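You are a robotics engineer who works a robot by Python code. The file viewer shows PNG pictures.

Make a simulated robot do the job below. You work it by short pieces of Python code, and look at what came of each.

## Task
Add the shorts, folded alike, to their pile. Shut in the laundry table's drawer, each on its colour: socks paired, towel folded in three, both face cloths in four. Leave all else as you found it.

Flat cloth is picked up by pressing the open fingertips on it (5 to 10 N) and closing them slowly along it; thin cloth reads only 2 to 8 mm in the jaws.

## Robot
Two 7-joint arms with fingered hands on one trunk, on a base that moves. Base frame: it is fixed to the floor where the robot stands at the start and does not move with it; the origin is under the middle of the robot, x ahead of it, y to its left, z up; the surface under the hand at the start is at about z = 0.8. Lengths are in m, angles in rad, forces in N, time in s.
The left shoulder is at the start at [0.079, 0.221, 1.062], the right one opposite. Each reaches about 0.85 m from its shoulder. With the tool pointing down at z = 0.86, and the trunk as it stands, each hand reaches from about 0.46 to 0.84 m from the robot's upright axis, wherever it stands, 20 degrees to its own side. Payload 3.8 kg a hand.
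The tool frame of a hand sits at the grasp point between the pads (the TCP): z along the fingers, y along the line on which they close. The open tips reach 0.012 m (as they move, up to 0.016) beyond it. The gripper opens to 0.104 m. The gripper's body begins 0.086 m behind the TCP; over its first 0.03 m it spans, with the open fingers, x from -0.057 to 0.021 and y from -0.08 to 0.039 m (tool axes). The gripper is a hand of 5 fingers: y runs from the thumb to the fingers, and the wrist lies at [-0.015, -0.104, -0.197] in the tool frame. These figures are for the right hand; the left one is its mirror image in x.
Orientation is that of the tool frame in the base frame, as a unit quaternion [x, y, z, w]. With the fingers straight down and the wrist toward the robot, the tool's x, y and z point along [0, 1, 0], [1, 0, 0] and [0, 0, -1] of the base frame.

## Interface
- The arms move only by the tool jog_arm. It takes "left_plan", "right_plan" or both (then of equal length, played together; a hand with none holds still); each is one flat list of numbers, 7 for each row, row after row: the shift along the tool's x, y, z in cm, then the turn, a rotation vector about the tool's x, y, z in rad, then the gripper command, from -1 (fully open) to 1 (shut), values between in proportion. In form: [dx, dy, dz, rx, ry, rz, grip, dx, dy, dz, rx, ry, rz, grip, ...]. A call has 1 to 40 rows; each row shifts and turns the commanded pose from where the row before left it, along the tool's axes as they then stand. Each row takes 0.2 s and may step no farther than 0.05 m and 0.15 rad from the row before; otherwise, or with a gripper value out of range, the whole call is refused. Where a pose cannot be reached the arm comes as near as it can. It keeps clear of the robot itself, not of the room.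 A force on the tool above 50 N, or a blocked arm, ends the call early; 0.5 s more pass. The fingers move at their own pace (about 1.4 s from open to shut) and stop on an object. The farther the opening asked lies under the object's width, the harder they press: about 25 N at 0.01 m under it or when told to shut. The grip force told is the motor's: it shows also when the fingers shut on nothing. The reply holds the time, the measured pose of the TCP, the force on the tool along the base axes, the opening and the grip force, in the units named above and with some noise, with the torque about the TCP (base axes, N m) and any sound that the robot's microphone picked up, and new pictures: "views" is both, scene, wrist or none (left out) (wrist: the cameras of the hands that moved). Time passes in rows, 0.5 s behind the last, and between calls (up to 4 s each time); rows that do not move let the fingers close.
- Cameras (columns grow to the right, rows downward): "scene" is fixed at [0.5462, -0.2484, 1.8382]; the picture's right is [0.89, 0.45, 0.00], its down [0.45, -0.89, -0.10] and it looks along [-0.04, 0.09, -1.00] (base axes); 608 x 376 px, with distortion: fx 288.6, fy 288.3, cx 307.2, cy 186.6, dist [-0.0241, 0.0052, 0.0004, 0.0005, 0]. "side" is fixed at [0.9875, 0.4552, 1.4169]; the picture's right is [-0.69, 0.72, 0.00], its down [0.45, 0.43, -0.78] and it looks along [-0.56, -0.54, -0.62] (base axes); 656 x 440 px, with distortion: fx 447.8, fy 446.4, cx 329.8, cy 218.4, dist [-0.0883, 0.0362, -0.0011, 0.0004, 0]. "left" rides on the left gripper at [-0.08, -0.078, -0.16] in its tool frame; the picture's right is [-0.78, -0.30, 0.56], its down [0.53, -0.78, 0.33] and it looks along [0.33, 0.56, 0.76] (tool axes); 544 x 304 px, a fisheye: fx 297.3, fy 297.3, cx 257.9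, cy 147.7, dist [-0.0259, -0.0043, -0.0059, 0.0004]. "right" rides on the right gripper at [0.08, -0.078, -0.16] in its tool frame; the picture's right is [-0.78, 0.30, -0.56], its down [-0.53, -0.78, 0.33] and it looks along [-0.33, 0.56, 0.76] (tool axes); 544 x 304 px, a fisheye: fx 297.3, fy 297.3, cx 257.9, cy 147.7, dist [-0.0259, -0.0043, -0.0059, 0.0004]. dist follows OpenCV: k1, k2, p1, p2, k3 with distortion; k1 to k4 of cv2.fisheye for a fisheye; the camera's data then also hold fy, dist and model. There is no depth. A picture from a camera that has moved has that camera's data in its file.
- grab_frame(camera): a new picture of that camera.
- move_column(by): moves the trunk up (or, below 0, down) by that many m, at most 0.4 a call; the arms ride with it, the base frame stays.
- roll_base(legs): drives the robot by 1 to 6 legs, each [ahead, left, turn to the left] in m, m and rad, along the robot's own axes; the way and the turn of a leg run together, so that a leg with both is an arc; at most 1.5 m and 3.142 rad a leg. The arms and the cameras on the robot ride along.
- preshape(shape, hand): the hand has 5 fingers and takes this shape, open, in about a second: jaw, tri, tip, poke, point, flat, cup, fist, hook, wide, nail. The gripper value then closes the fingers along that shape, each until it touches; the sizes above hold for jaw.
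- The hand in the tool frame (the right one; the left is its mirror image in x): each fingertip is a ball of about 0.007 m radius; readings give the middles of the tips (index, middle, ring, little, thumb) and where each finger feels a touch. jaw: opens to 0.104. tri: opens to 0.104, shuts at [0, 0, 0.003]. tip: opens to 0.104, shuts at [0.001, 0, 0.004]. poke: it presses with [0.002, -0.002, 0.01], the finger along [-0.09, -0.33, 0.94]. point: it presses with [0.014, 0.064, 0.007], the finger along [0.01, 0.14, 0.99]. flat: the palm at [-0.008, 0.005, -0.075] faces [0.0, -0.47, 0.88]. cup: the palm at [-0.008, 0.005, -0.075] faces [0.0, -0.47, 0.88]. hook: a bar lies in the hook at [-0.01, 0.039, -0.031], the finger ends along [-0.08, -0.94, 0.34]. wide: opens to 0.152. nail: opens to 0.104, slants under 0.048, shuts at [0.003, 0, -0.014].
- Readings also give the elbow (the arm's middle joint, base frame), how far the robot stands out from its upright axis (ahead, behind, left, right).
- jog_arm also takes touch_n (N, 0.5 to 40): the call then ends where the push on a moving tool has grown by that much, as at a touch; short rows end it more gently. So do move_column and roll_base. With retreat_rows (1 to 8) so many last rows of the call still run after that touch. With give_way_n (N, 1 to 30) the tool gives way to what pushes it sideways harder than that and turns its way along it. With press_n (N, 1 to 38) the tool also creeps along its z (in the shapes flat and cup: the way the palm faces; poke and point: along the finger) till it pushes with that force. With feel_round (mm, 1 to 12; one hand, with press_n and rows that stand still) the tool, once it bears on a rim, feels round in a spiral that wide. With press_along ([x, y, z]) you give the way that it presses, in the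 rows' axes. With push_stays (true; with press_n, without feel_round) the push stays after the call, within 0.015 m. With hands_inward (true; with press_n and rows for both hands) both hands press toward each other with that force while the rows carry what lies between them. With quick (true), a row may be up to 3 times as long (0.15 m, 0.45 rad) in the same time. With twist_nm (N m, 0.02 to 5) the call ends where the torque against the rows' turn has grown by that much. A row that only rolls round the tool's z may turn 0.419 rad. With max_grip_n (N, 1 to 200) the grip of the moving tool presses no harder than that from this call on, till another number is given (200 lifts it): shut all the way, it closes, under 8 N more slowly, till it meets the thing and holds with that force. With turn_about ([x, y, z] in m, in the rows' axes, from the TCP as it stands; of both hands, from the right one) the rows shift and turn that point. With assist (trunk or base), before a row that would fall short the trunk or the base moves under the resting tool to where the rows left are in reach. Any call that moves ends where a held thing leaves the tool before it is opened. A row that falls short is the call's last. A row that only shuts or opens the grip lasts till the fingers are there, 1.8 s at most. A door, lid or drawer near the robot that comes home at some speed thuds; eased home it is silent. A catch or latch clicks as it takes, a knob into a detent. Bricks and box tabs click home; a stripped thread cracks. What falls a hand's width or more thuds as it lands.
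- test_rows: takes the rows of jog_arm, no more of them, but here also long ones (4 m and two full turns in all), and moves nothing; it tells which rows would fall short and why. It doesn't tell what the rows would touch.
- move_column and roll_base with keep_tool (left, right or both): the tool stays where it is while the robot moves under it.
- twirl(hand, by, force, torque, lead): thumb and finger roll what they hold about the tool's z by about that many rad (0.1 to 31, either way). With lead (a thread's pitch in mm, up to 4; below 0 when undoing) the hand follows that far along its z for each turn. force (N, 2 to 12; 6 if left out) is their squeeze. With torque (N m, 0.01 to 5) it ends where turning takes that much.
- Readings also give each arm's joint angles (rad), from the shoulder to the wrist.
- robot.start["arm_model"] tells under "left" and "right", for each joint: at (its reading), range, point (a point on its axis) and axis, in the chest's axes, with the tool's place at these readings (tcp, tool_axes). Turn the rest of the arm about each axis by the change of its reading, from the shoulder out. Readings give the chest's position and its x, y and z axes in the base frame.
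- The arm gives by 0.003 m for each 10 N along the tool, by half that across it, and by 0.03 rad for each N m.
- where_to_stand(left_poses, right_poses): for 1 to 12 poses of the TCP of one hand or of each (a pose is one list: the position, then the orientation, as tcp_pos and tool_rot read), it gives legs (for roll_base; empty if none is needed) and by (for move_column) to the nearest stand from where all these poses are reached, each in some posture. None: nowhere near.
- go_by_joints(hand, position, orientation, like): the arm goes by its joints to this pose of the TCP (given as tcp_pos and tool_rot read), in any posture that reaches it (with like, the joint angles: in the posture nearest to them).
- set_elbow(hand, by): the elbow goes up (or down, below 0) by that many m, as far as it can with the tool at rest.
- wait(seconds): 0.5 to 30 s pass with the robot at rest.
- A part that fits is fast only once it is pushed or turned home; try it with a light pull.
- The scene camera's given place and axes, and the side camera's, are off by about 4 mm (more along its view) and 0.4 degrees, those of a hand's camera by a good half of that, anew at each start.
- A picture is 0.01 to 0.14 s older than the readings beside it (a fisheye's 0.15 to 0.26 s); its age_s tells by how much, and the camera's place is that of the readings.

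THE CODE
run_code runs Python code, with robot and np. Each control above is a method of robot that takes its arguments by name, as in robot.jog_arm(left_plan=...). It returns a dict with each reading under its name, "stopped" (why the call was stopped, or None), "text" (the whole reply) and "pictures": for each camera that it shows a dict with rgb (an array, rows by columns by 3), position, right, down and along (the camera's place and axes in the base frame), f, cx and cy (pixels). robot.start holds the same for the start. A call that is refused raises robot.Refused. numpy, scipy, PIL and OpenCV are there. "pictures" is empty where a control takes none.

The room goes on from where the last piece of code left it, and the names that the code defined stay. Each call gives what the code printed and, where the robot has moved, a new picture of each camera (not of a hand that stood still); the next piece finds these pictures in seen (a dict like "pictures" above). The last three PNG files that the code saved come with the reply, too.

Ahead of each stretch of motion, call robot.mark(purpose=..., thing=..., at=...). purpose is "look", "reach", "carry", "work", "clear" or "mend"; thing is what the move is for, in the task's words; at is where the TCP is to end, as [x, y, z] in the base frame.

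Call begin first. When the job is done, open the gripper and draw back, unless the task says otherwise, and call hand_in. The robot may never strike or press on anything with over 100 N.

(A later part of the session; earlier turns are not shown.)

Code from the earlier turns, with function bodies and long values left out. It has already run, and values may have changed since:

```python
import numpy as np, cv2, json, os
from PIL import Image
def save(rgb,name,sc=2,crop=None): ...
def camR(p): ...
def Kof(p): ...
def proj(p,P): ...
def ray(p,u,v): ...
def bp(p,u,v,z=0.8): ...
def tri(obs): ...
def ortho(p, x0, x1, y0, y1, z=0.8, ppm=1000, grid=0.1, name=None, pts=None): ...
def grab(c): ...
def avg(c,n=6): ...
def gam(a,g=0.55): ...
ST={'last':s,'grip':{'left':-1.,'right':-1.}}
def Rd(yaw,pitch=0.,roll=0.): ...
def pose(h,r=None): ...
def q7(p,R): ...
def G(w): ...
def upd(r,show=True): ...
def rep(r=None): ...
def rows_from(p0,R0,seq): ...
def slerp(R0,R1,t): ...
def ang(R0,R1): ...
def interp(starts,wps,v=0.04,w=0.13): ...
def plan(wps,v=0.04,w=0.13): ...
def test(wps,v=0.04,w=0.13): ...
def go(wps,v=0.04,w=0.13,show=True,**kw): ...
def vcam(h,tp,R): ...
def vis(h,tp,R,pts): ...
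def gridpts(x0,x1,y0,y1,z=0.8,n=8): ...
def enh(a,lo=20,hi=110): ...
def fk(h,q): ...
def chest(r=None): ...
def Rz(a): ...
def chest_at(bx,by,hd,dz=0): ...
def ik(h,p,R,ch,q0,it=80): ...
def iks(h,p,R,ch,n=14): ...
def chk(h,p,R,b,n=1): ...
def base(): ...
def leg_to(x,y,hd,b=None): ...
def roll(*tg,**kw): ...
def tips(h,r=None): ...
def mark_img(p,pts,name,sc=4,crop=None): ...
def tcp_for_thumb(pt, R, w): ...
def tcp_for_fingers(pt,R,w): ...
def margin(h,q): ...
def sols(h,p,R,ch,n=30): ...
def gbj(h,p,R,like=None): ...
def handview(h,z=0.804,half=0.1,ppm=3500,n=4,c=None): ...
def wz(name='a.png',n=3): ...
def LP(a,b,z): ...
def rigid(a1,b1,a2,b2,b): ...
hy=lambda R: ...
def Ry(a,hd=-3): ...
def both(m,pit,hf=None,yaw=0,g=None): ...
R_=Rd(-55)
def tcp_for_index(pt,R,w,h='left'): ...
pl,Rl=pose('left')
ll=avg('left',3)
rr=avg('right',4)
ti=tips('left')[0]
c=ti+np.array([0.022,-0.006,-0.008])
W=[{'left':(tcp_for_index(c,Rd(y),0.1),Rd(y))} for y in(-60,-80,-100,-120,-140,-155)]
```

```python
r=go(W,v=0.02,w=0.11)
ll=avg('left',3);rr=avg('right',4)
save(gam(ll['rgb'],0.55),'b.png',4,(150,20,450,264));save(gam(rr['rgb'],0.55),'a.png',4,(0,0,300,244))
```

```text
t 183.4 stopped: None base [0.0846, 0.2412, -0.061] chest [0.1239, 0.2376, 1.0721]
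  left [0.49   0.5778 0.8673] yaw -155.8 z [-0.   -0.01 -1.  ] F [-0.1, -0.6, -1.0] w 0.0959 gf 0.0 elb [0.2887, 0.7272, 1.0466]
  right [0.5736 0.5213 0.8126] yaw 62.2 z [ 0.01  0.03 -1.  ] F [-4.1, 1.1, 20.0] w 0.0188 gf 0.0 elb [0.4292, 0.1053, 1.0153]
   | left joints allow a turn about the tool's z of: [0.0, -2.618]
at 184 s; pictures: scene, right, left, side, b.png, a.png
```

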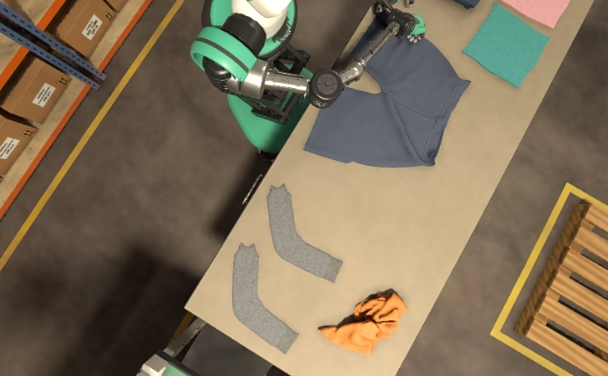

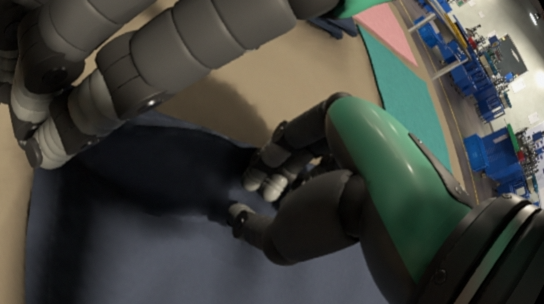

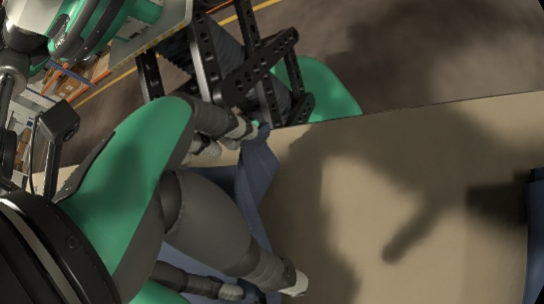

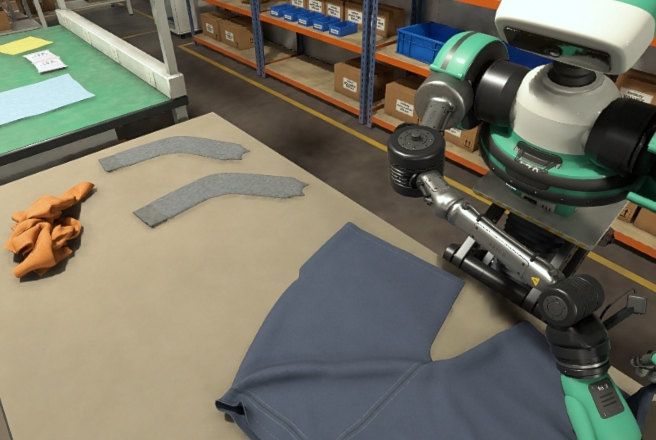

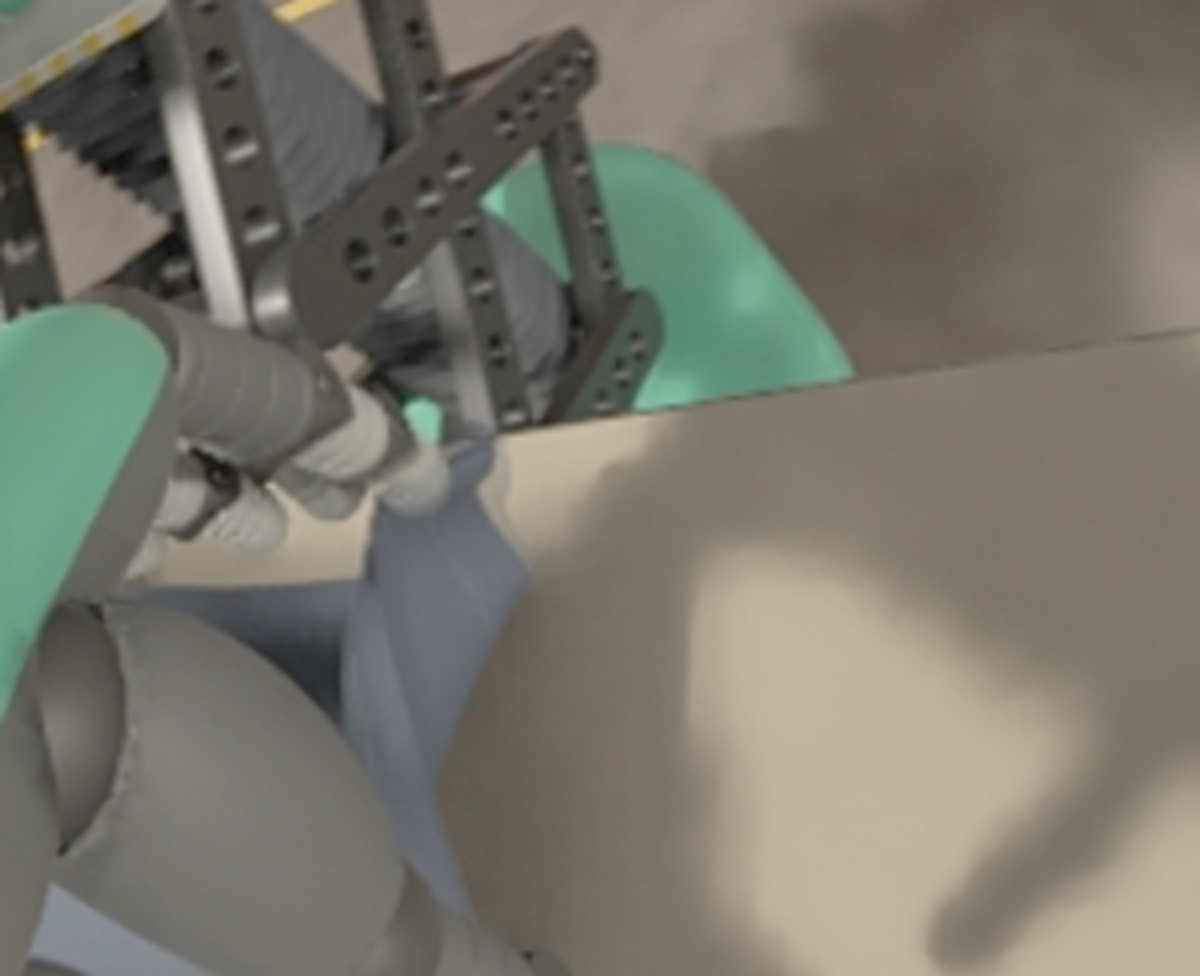

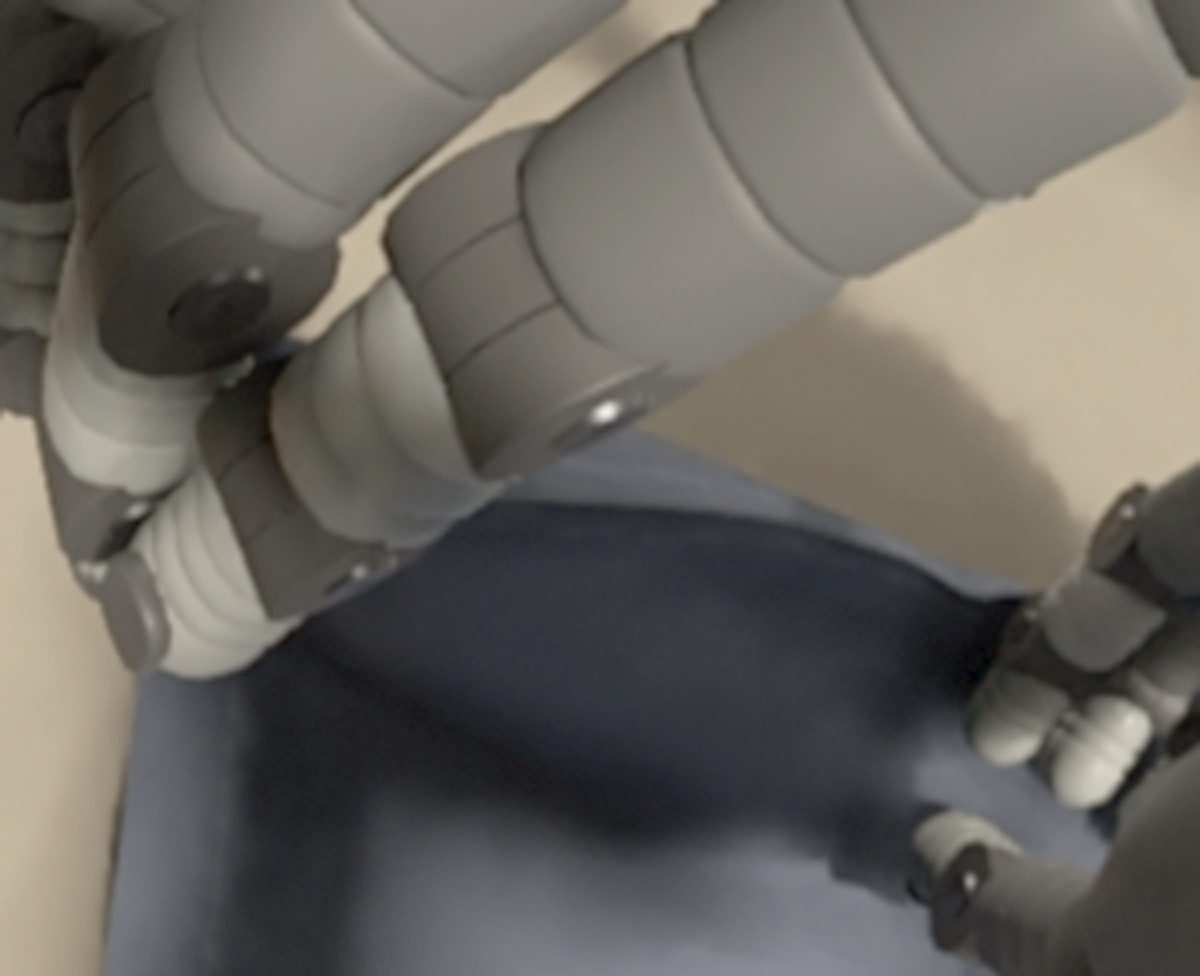

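```python
pl,Rl=pose('left')
r=go([{'left':(pl+[-0.045,0.012,0.006],)}],v=0.006,touch_n=14)
ll=avg('left',3);rr=avg('right',4)
save(gam(ll['rgb'],0.55),'b.png',5,(170,60,400,264));save(gam(rr['rgb'],0.55),'a.png',4,(0,0,300,244))
```

```text
t 187.6 stopped: None base [0.0846, 0.2412, -0.061] chest [0.1238, 0.2376, 1.0721]
  left [0.444  0.5895 0.8737] yaw -156.3 z [-0.   -0.01 -1.  ] F [-0.6, -0.1, 0.0] w 0.0975 gf 0.2 elb [0.2442, 0.7408, 1.0577]
  right [0.574  0.5212 0.8126] yaw 62.2 z [ 0.01  0.03 -1.  ] F [-3.0, 1.7, 21.3] w 0.0188 gf 0.1 elb [0.4292, 0.1053, 1.0153]
   | left joints allow a turn about the tool's z of: [0.0, -2.443]
at 188 s; pictures: scene, left, side, b.png, a.png
```

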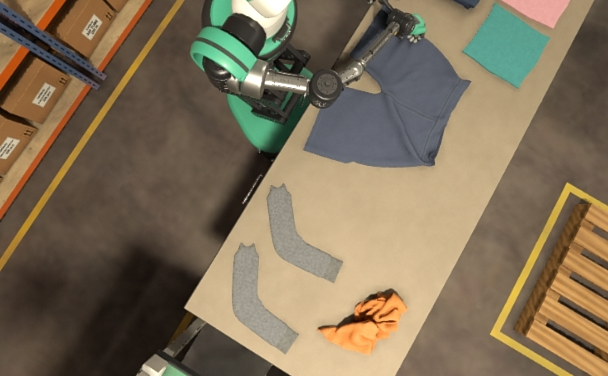

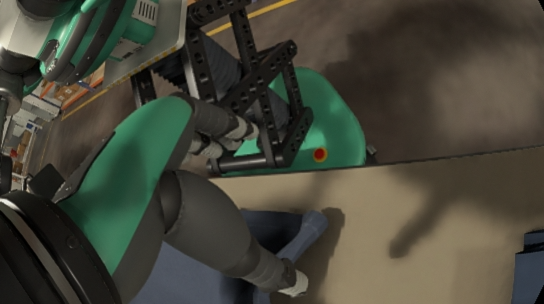

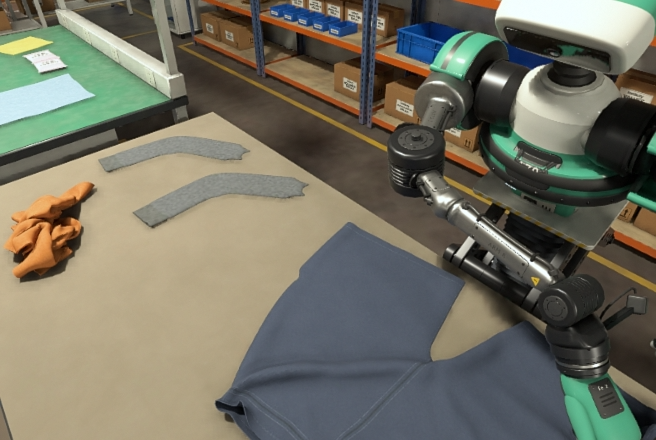

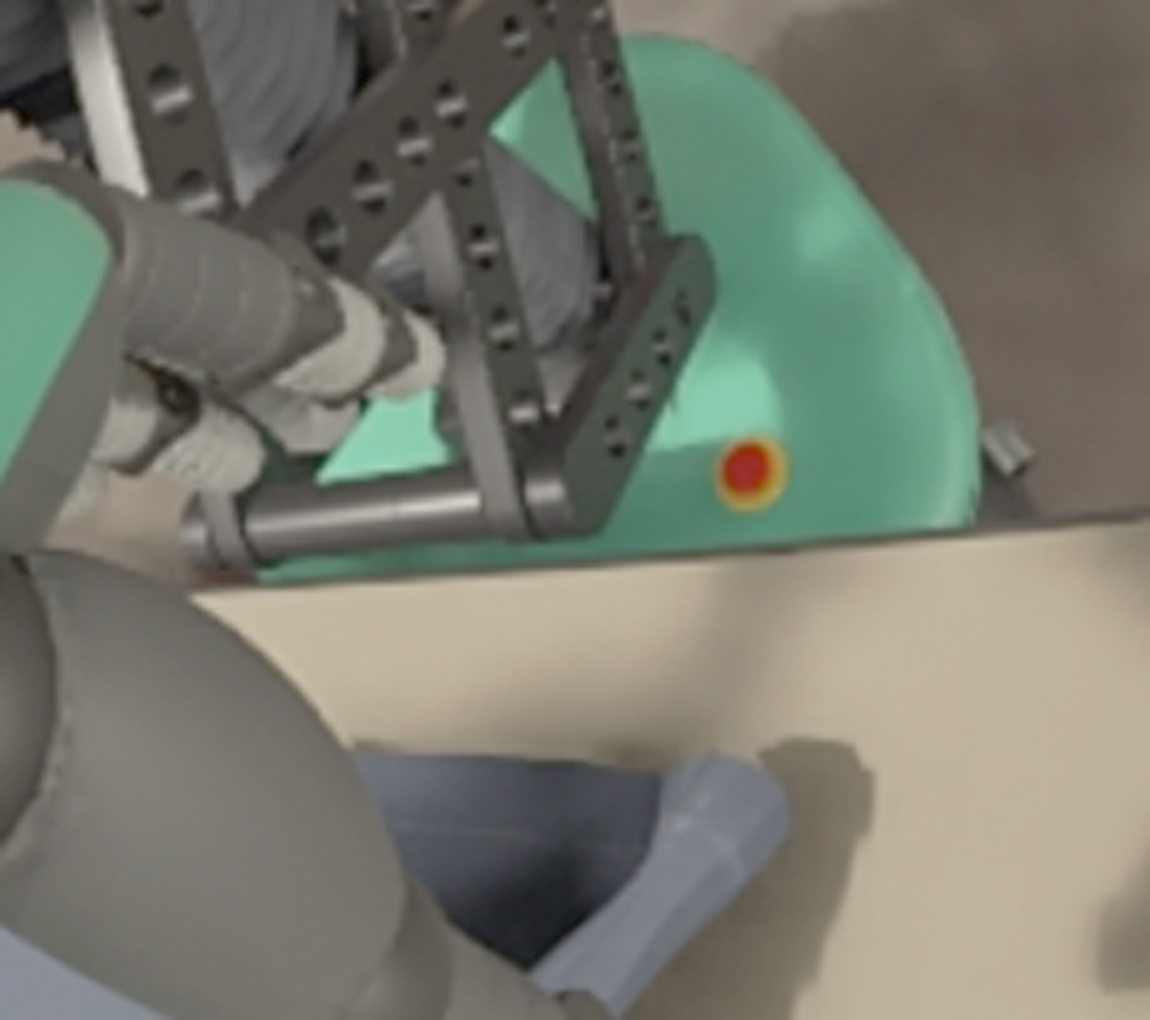

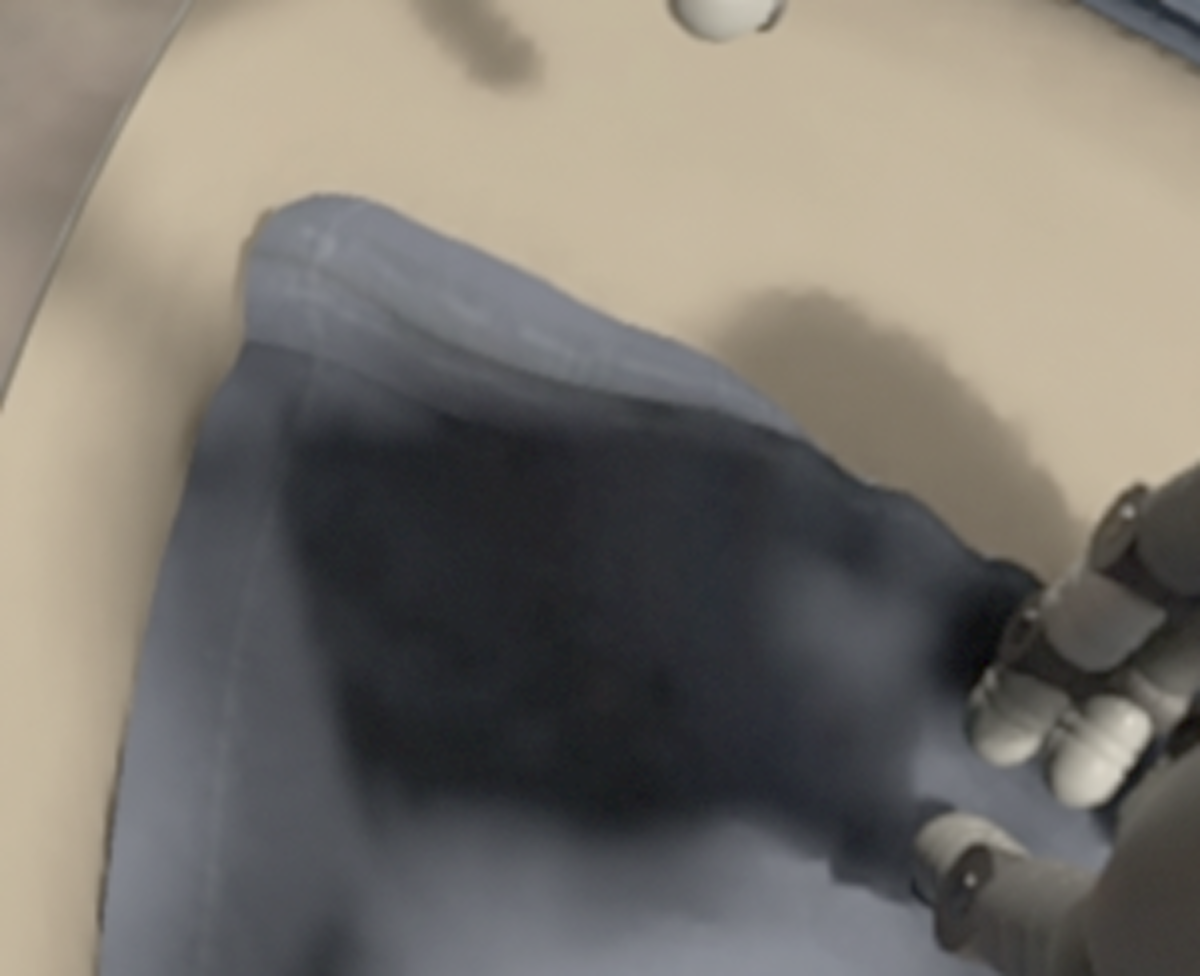

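```python
robot.mark(purpose='clear',thing='shorts',at=[0.55,0.7,0.95])
pl,Rl=pose('left');pr,Rr=pose('right')
W=[{'left':((0.47,0.65,0.92),Rd(-125)),'right':(pr+[0,-0.005,0.045],)}]
r=go(W,v=0.025)
rr=avg('right',3);save(gam(rr['rgb'],0.55),'b.png',4,(100,60,400,304))
```

```text
t 189.8 stopped: stopped in row 5 (right hand): the held thing left the tool; the commanded pose is now the measured one base [0.0846, 0.2411, -0.061] chest [0.1267, 0.2377, 1.0711]
  left [0.4598 0.6225 0.8975] yaw -139.4 z [-0.   -0.01 -1.  ] F [0.8, -0.6, 0.6] w 0.0975 gf 0.1 elb [0.2284, 0.7439, 1.0624]
  right [0.5772 0.5144 0.8238] yaw 62.0 z [ 0.01  0.03 -1.  ] F [0.3, 0.6, -0.3] w 0.0203 gf 0.1 elb [0.432, 0.1015, 1.0233]
   | left joints allow a turn about the tool's z of: [0.0, -2.443]
   | right joints allow a turn about the tool's z of: [0.698, -0.524]
   | stopped in row 5 (right hand): the held thing left the tool; the commanded pose is now the measured one
at 190 s; pictures: scene, right, left, side, b.png
```

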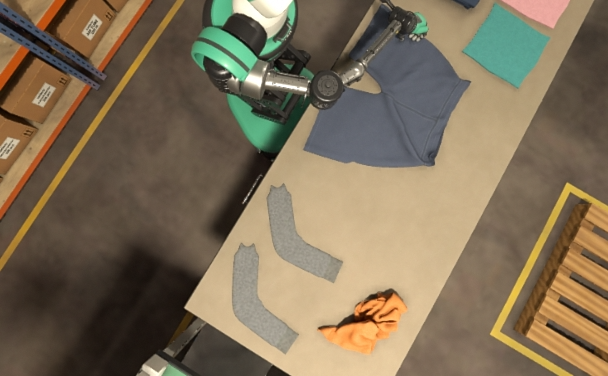

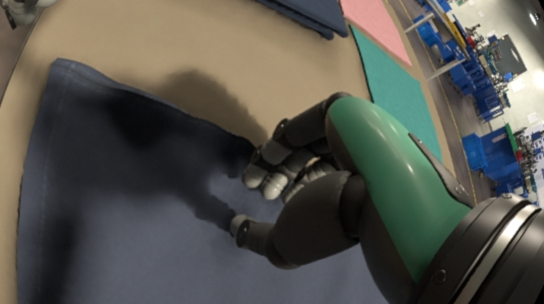

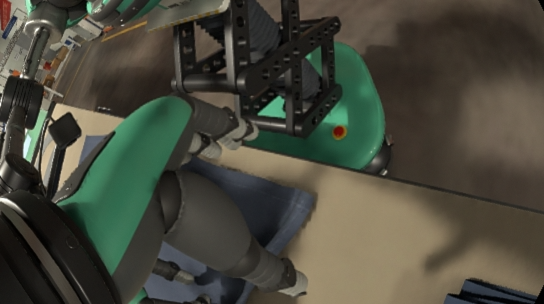

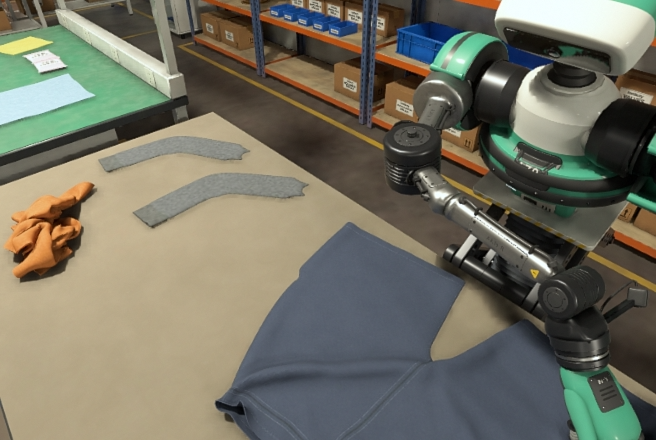

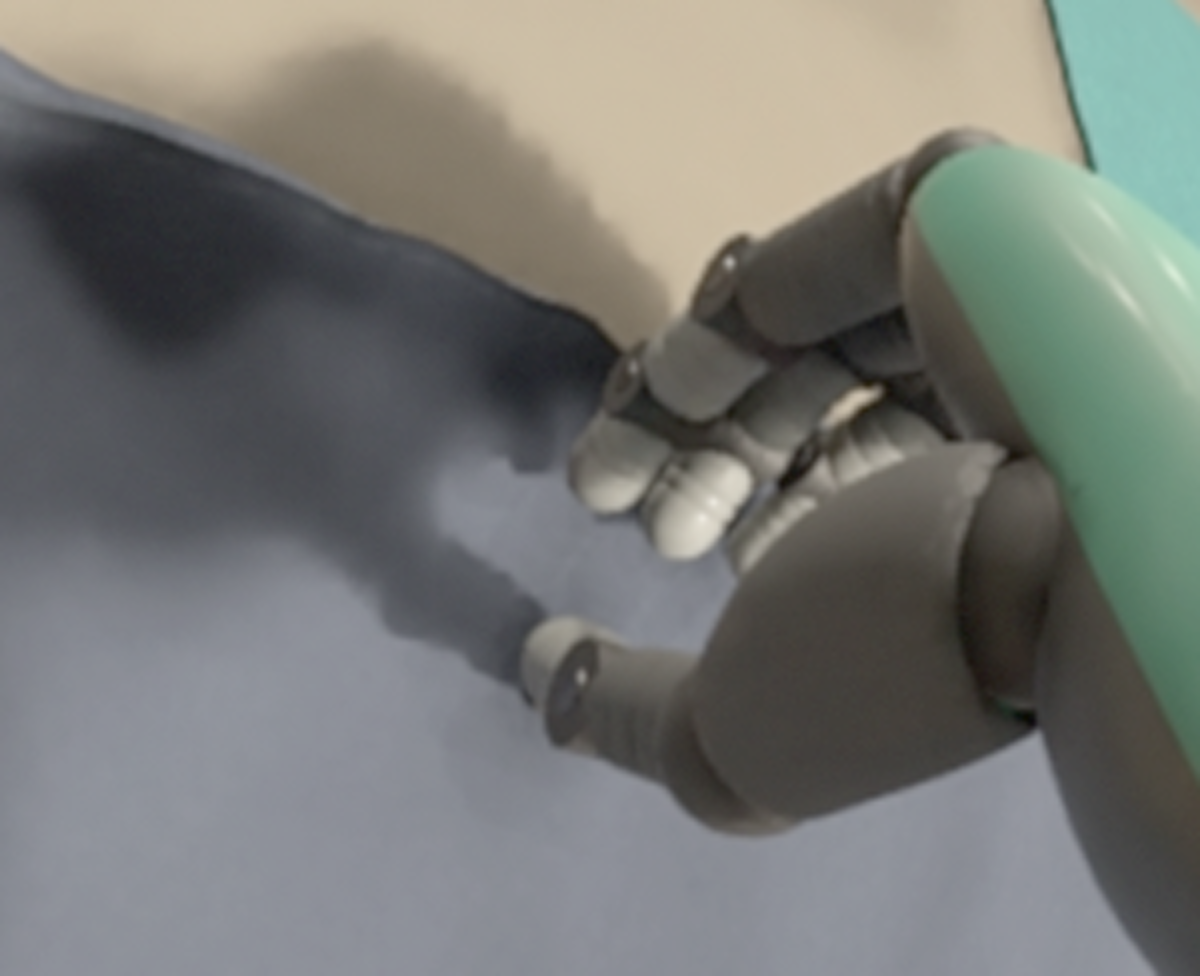

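```python
pr,Rr=pose('right')
r=go([{'left':((0.52,0.66,0.94),Rd(-100),G(0.05)),'right':(pr+[0,-0.01,0.04],None,G(0.038))}],v=0.025)
rr=avg('right',3);save(gam(rr['rgb'],0.55),'b.png',4,(100,60,400,304))
```

```text
t 194.6 stopped: None base [0.0846, 0.2412, -0.061] chest [0.1263, 0.238, 1.0711]
  left [0.5193 0.6583 0.939 ] yaw -99.5 z [ 0. -0. -1.] F [-0.1, -0.3, -0.4] w 0.0496 gf 0.0 elb [0.2303, 0.7472, 1.0678]
  right [0.577  0.5067 0.8653] yaw 62.0 z [ 0.01  0.03 -1.  ] F [-0.4, 0.4, 0.3] w 0.0378 gf 0.1 elb [0.4365, 0.0873, 1.0392]
   | left joints allow a turn about the tool's z of: [0.349, -2.967]
   | right joints allow a turn about the tool's z of: [0.873, -0.698]
at 195 s; pictures: scene, right, left, side, b.png
```

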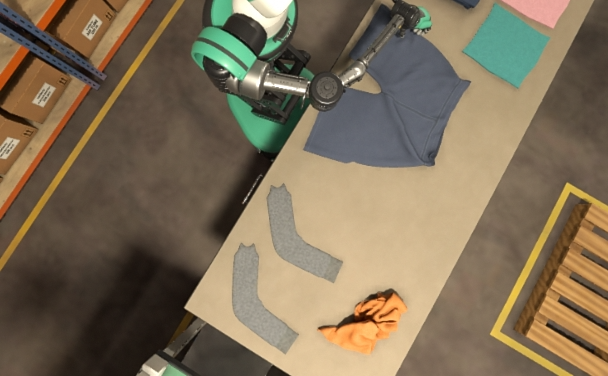

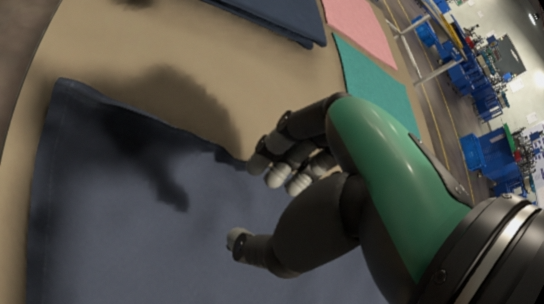

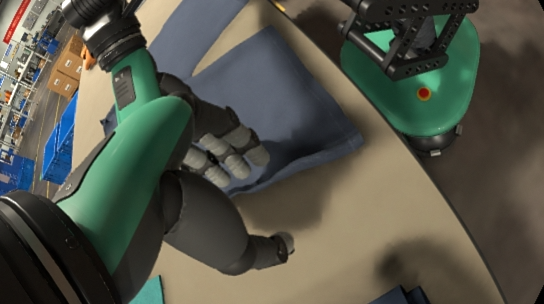

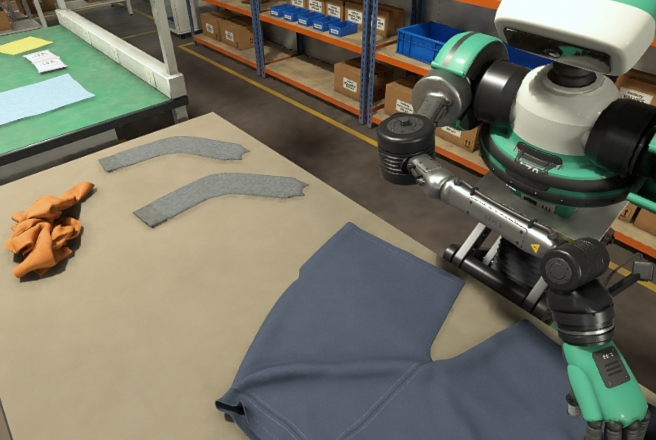

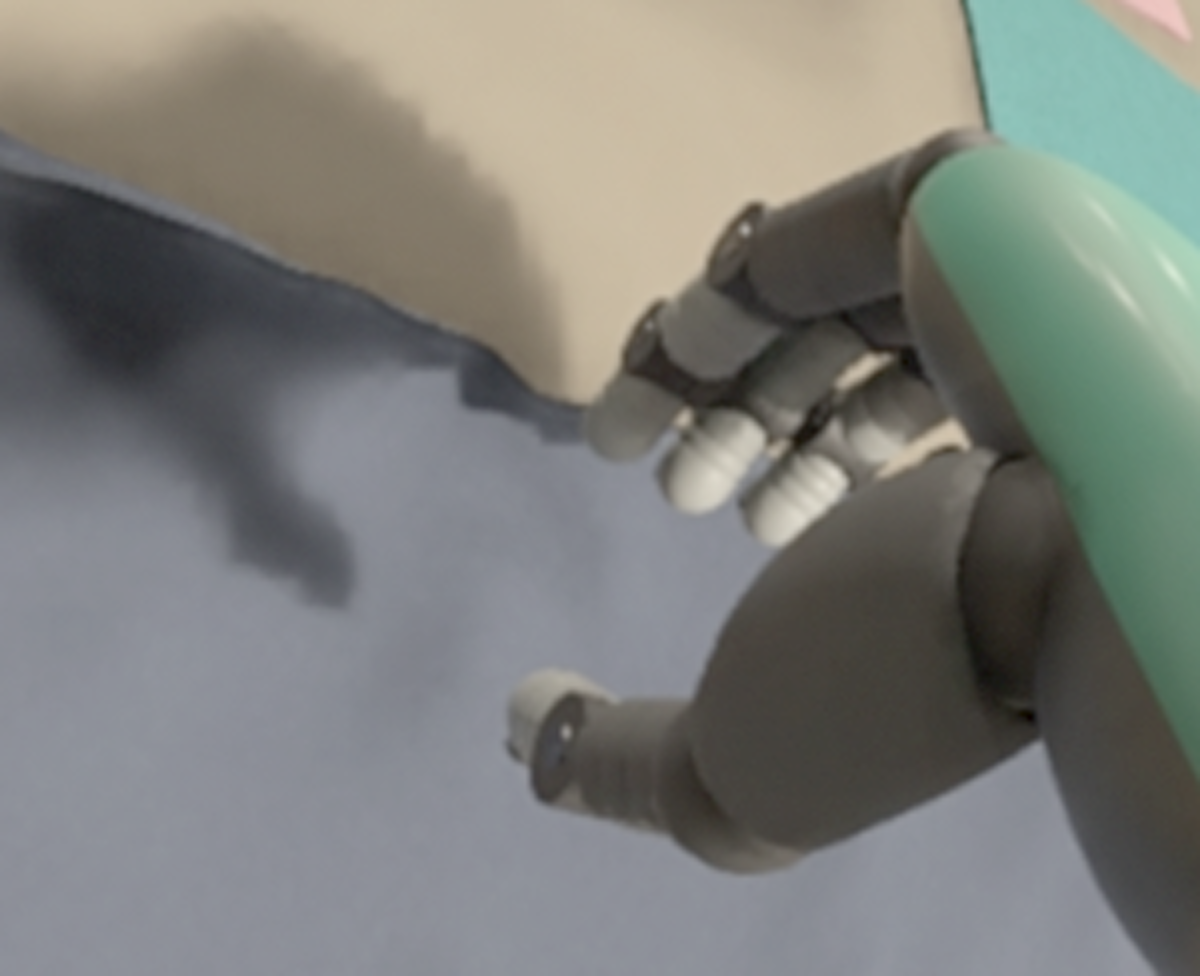

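```python
sc=avg('scene',6);sd=avg('side',4);ll=avg('left',4);rr=avg('right',4)
ortho(sc,0.33,0.95,-0.1,0.66,z=0.805,ppm=1600,grid=0.05,name='a.png')
ortho(sd,0.33,0.95,-0.1,0.66,z=0.805,ppm=1600,grid=0.05,name='b.png')
print('hem left outer',bp(ll,362,143,0.808),bp(rr,60,78,0.808),'inner',bp(ll,271,26,0.806))
```

```text
hem left outer [0.4427 0.6107 0.808 ] [0.4399 0.6093 0.808 ] inner [0.4159 0.351  0.806 ]
at 195 s; pictures: a.png, b.png
```

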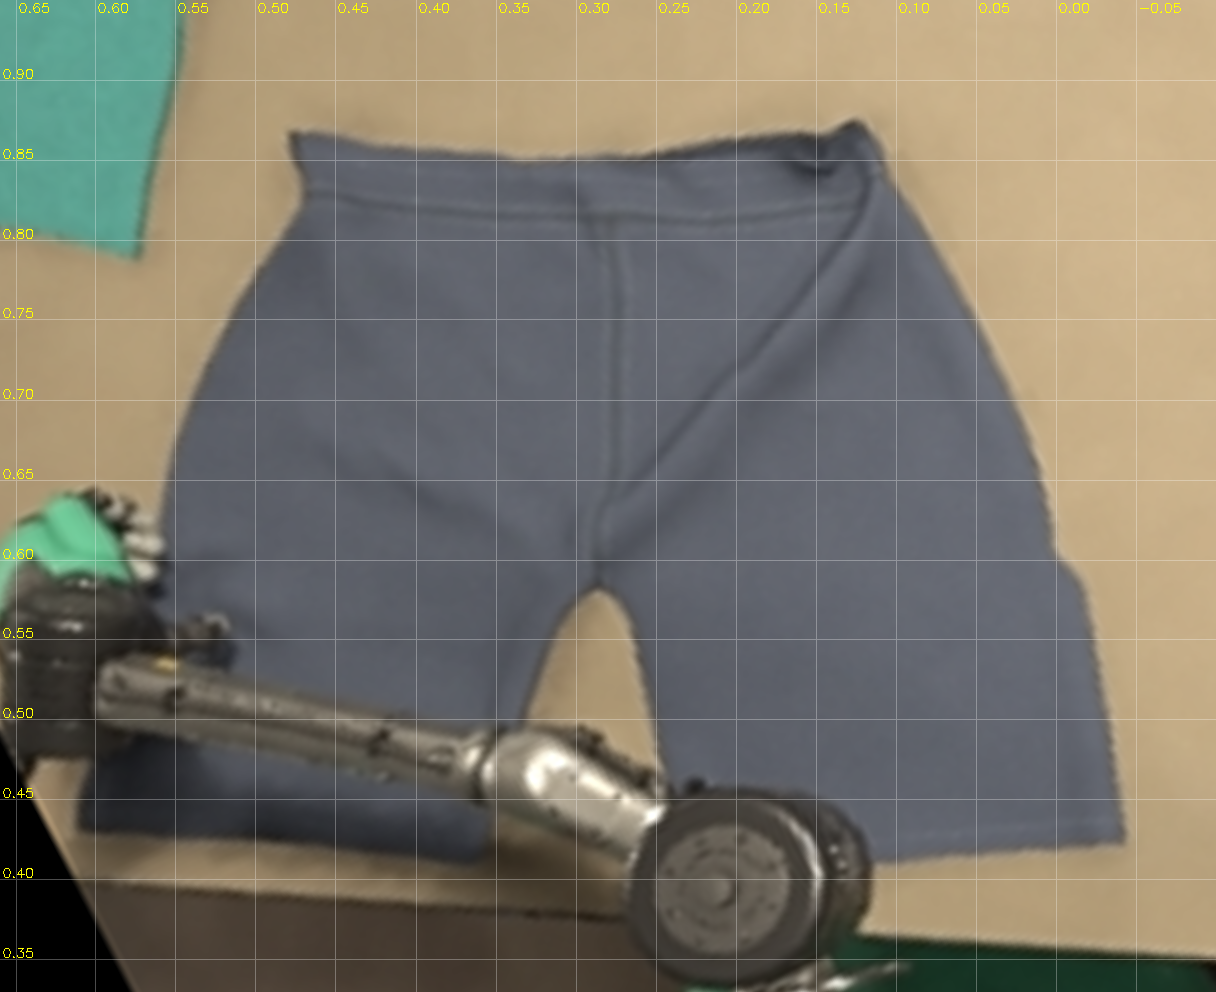

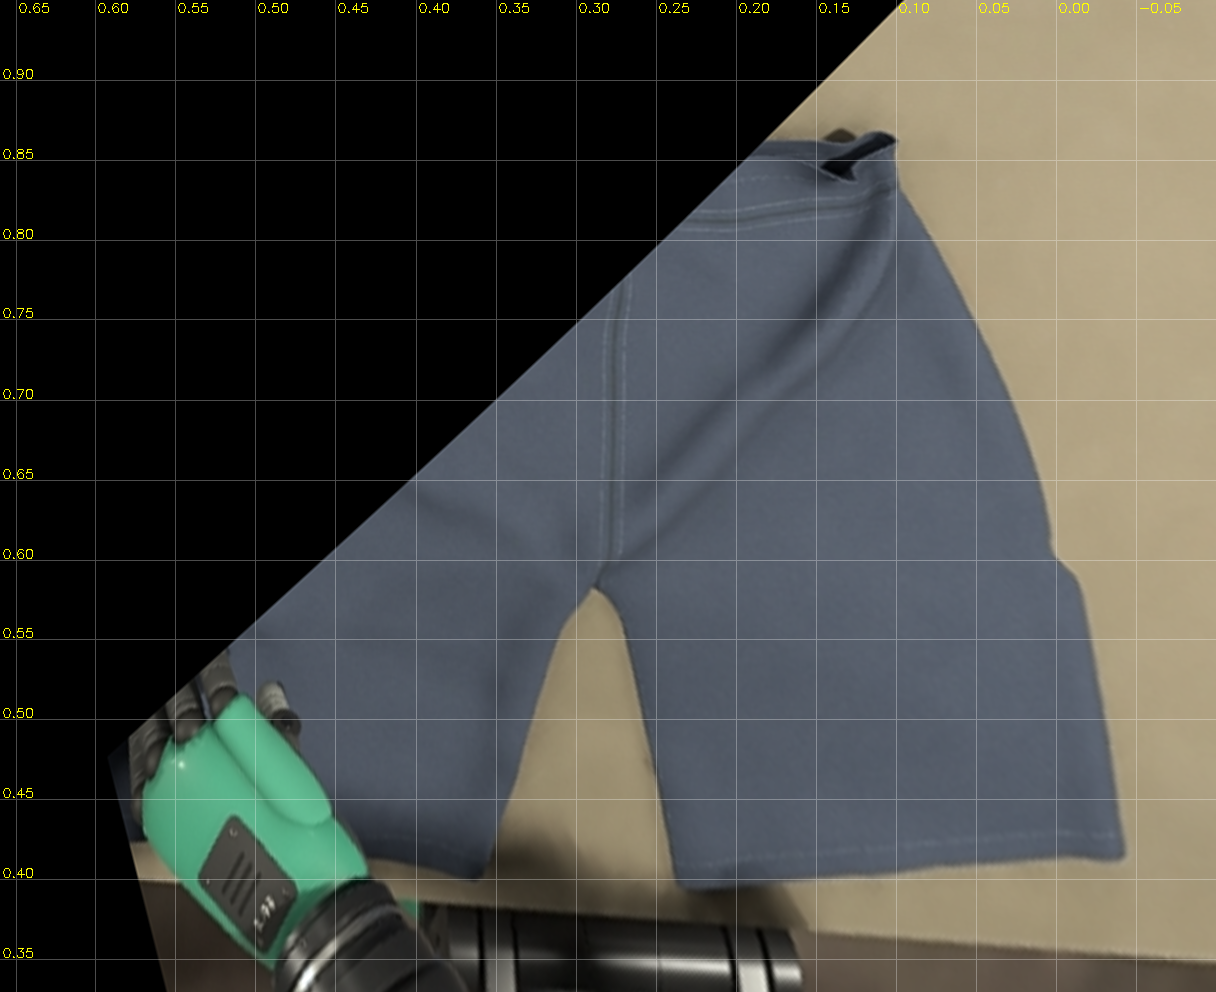

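```python
robot.mark(purpose='reach',thing='shorts, waist corner and hem corner',at=[0.845,0.125,0.82])
r=roll((0.065,0.125,-30))
RA=Rd(-75,-2.5);RB=Rd(82,3.5);w0=0.04
pA=tcp_for_thumb((0.838,0.148,0.86),RA,w0); pB=tcp_for_fingers((0.452,0.008,0.845),RB,w0)
W=[{'left':((0.76,0.2,0.92),Rd(-100),G(w0)),'right':((0.52,0.03,0.89),Rd(60),G(w0))},{'left':(pA,RA),'right':(pB,RB)}]
dz=np.array([0,0,-0.035])
t=test(W+[{'left':(pA+dz,),'right':(pB+dz,)}])
if 'every row' in t['text']:
    r=go(W,max_grip_n=15)
    r=robot.wait(seconds=0.5);upd(r,False)
    a,l3=handview('left',z=0.812); b,r3b=handview('right')
    Image.fromarray(gam(np.hstack([a,b]),0.7)).save('a.png')
    sd=avg('side',3);save(gam(sd['rgb'],0.7),'b.png',6,(150,330,330,440))
```

```text
t 196.7 stopped: None base [0.065, 0.1236, -0.532] chest [0.099, 0.1005, 1.0705]
  left [0.6423 0.2945 0.9395] yaw -126.7 z [ 0. -0. -1.] F [0.5, -0.6, -0.4] w 0.0496 gf 0.1 elb [0.4239, 0.5046, 1.0685]
  right [0.6226 0.1327 0.864 ] yaw 35.0 z [ 0.03  0.02 -1.  ] F [-0.9, 0.4, 0.4] w 0.0378 gf 0.1 elb [0.3079, -0.1741, 1.039]
every row is in reach
left fingertips at the last pose, as now bent (base frame): [[0.847, 0.09, 0.818], [0.864, 0.095, 0.818], [0.88, 0.098, 0.821], [0.895, 0.099, 0.834], [0.836, 0.154, 0.822]]
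right fingertips at the last pose, as now bent (base frame): [[0.445, 0.008, 0.807], [0.462, 0.006, 0.807], [0.478, 0.004, 0.811], [0.493, 0.002, 0.823], [0.444, -0.045, 0.805]]
t 198.7 stopped: None base [0.0651, 0.1238, -0.532] chest [0.1003, 0.1001, 1.0712]
  left [0.8443 0.1212 0.8593] yaw -75.4 z [-0.01  0.04 -1.  ] F [0.0, -0.4, 0.0] w 0.0403 gf 0.1 elb [0.5306, 0.3414, 1.0398]
  right [ 0.4492 -0.0177  0.842 ] yaw 82.2 z [ 0.01  0.06 -1.  ] F [-0.2, -0.5, 0.4] w 0.0402 gf 0.1 elb [0.1934, -0.3349, 0.9934]
   | left joints allow a turn about the tool's z of: [0.175, -2.618]
   | right joints allow a turn about the tool's z of: [3.316, -2.443]
at 199 s; pictures: scene, right, left, side, a.png, b.png
```

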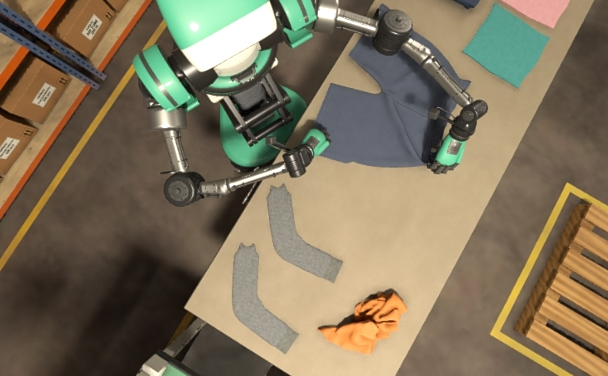

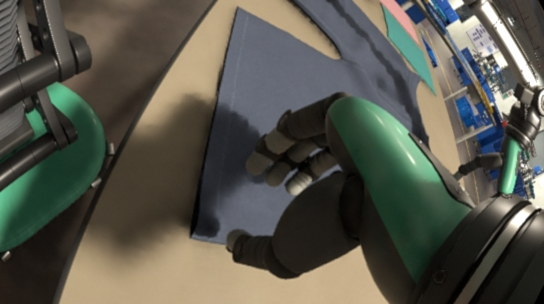

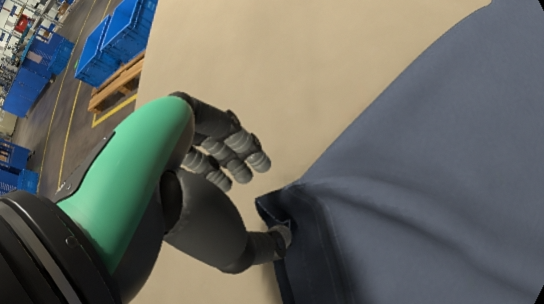

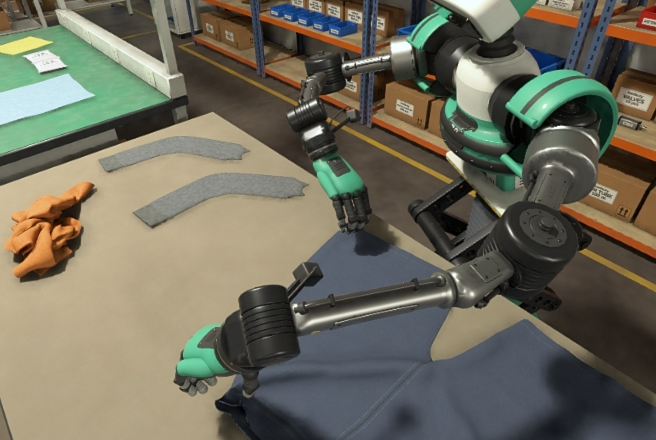

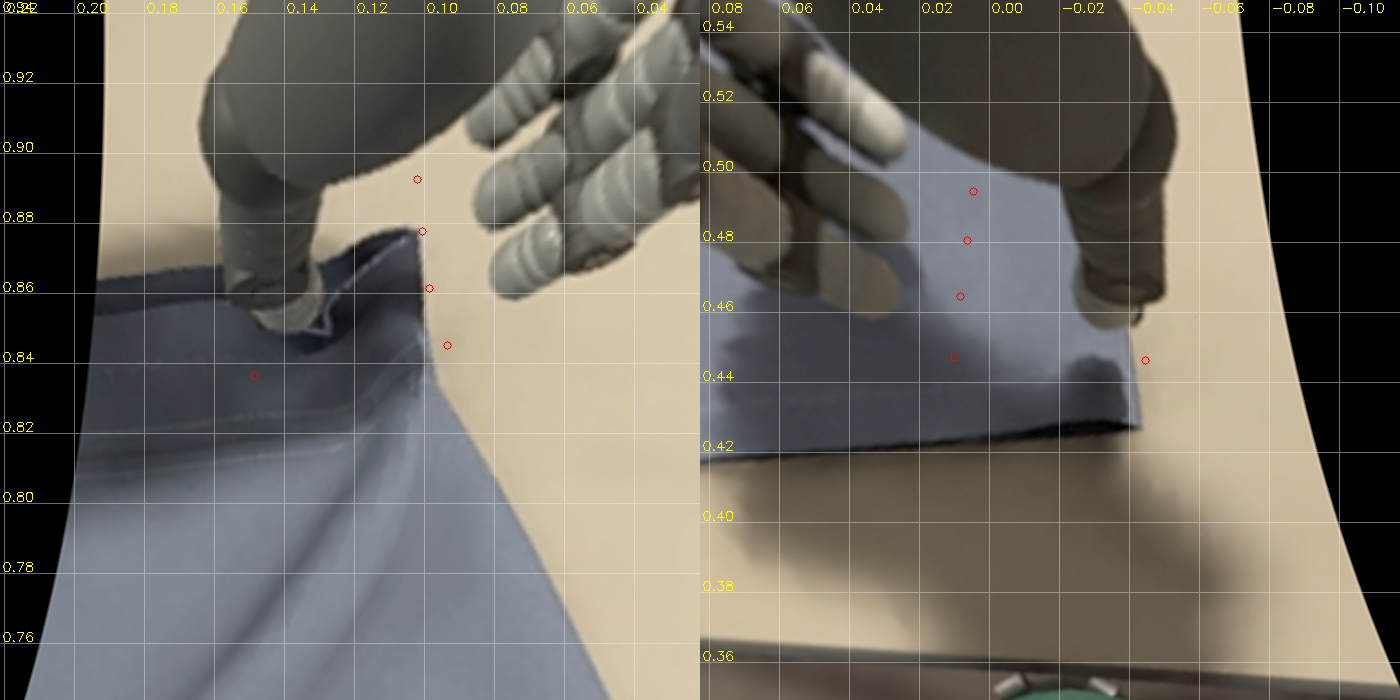

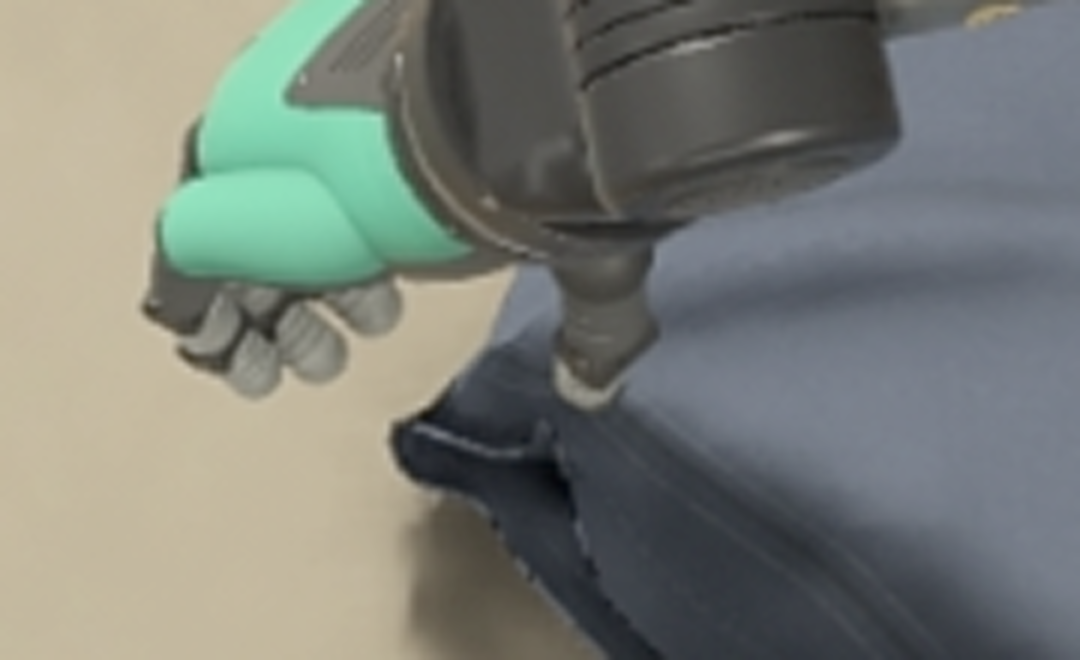

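```python
def pinch(tg,press=7,nclose=8,zpre=0.828,nset=9,**kw):
    """tg: {hand:(xy,R,shift along tool y (horizontal))}"""
    wp={h:((t[0][0],t[0][1],zpre),t[1]) for h,t in tg.items()};wp['n']=2
    still=lambda n:{**{h:(None,) for h in tg},'n':n}
    r=go([wp,still(nset)],press_n=press,show=False,**kw)
    print('pressed',{h:(pose(h)[0],ST['last'][h+'_contact_force'],ST['last'][h+'_torque']) for h in tg},r['stopped'])
    wp={h:(pose(h)[0]+hy(t[1])*t[2],None,1) for h,t in tg.items()};wp['n']=nclose
    r=go([still(1),wp,still(3)],press_n=press,**kw)
    if r['stopped']: r=go([{**{h:(None,None,1) for h in tg},'n':4}],press_n=press,**kw)
    return r
pl,_=pose('left');pr,_=pose('right')
r=pinch({'left':(pl+[0.002,0.001,0],RA,-0.02),'right':(pr+[0.002,-0.004,0],RB,0.014)},max_grip_n=15)
wz()
```

```text
pressed {'left': (array([0.8452, 0.1241, 0.8125]), [0.6, 0.1, 7.7], [0.05, 0.03, 0.03]), 'right': (array([ 0.452 , -0.0202,  0.8141]), [1.1, 0.5, 7.4], [-0.2, 0.03, 0.04])} None
t 204.5 stopped: None base [0.0651, 0.1239, -0.532] chest [0.0992, 0.1025, 1.0712]
  left [0.841  0.1419 0.812 ] yaw -74.7 z [-0.    0.04 -1.  ] F [1.2, -1.7, 6.4] w 0.0139 gf 14.7 elb [0.5216, 0.3588, 1.0169]
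  right [ 0.4538 -0.007   0.8106] yaw 81.9 z [ 0.02  0.07 -1.  ] F [0.2, -1.3, 8.3] w 0.0148 gf 14.5 elb [0.1968, -0.3291, 0.9779]
   | left_touch: [[-0.0092, 0.0151, 0.0109], -, -, -, -]
   | left joints allow a turn about the tool's z of: [0.175, -2.618]
   | right joints allow a turn about the tool's z of: [3.316, -2.443]
at 205 s; pictures: scene, right, left, side, a.png
```

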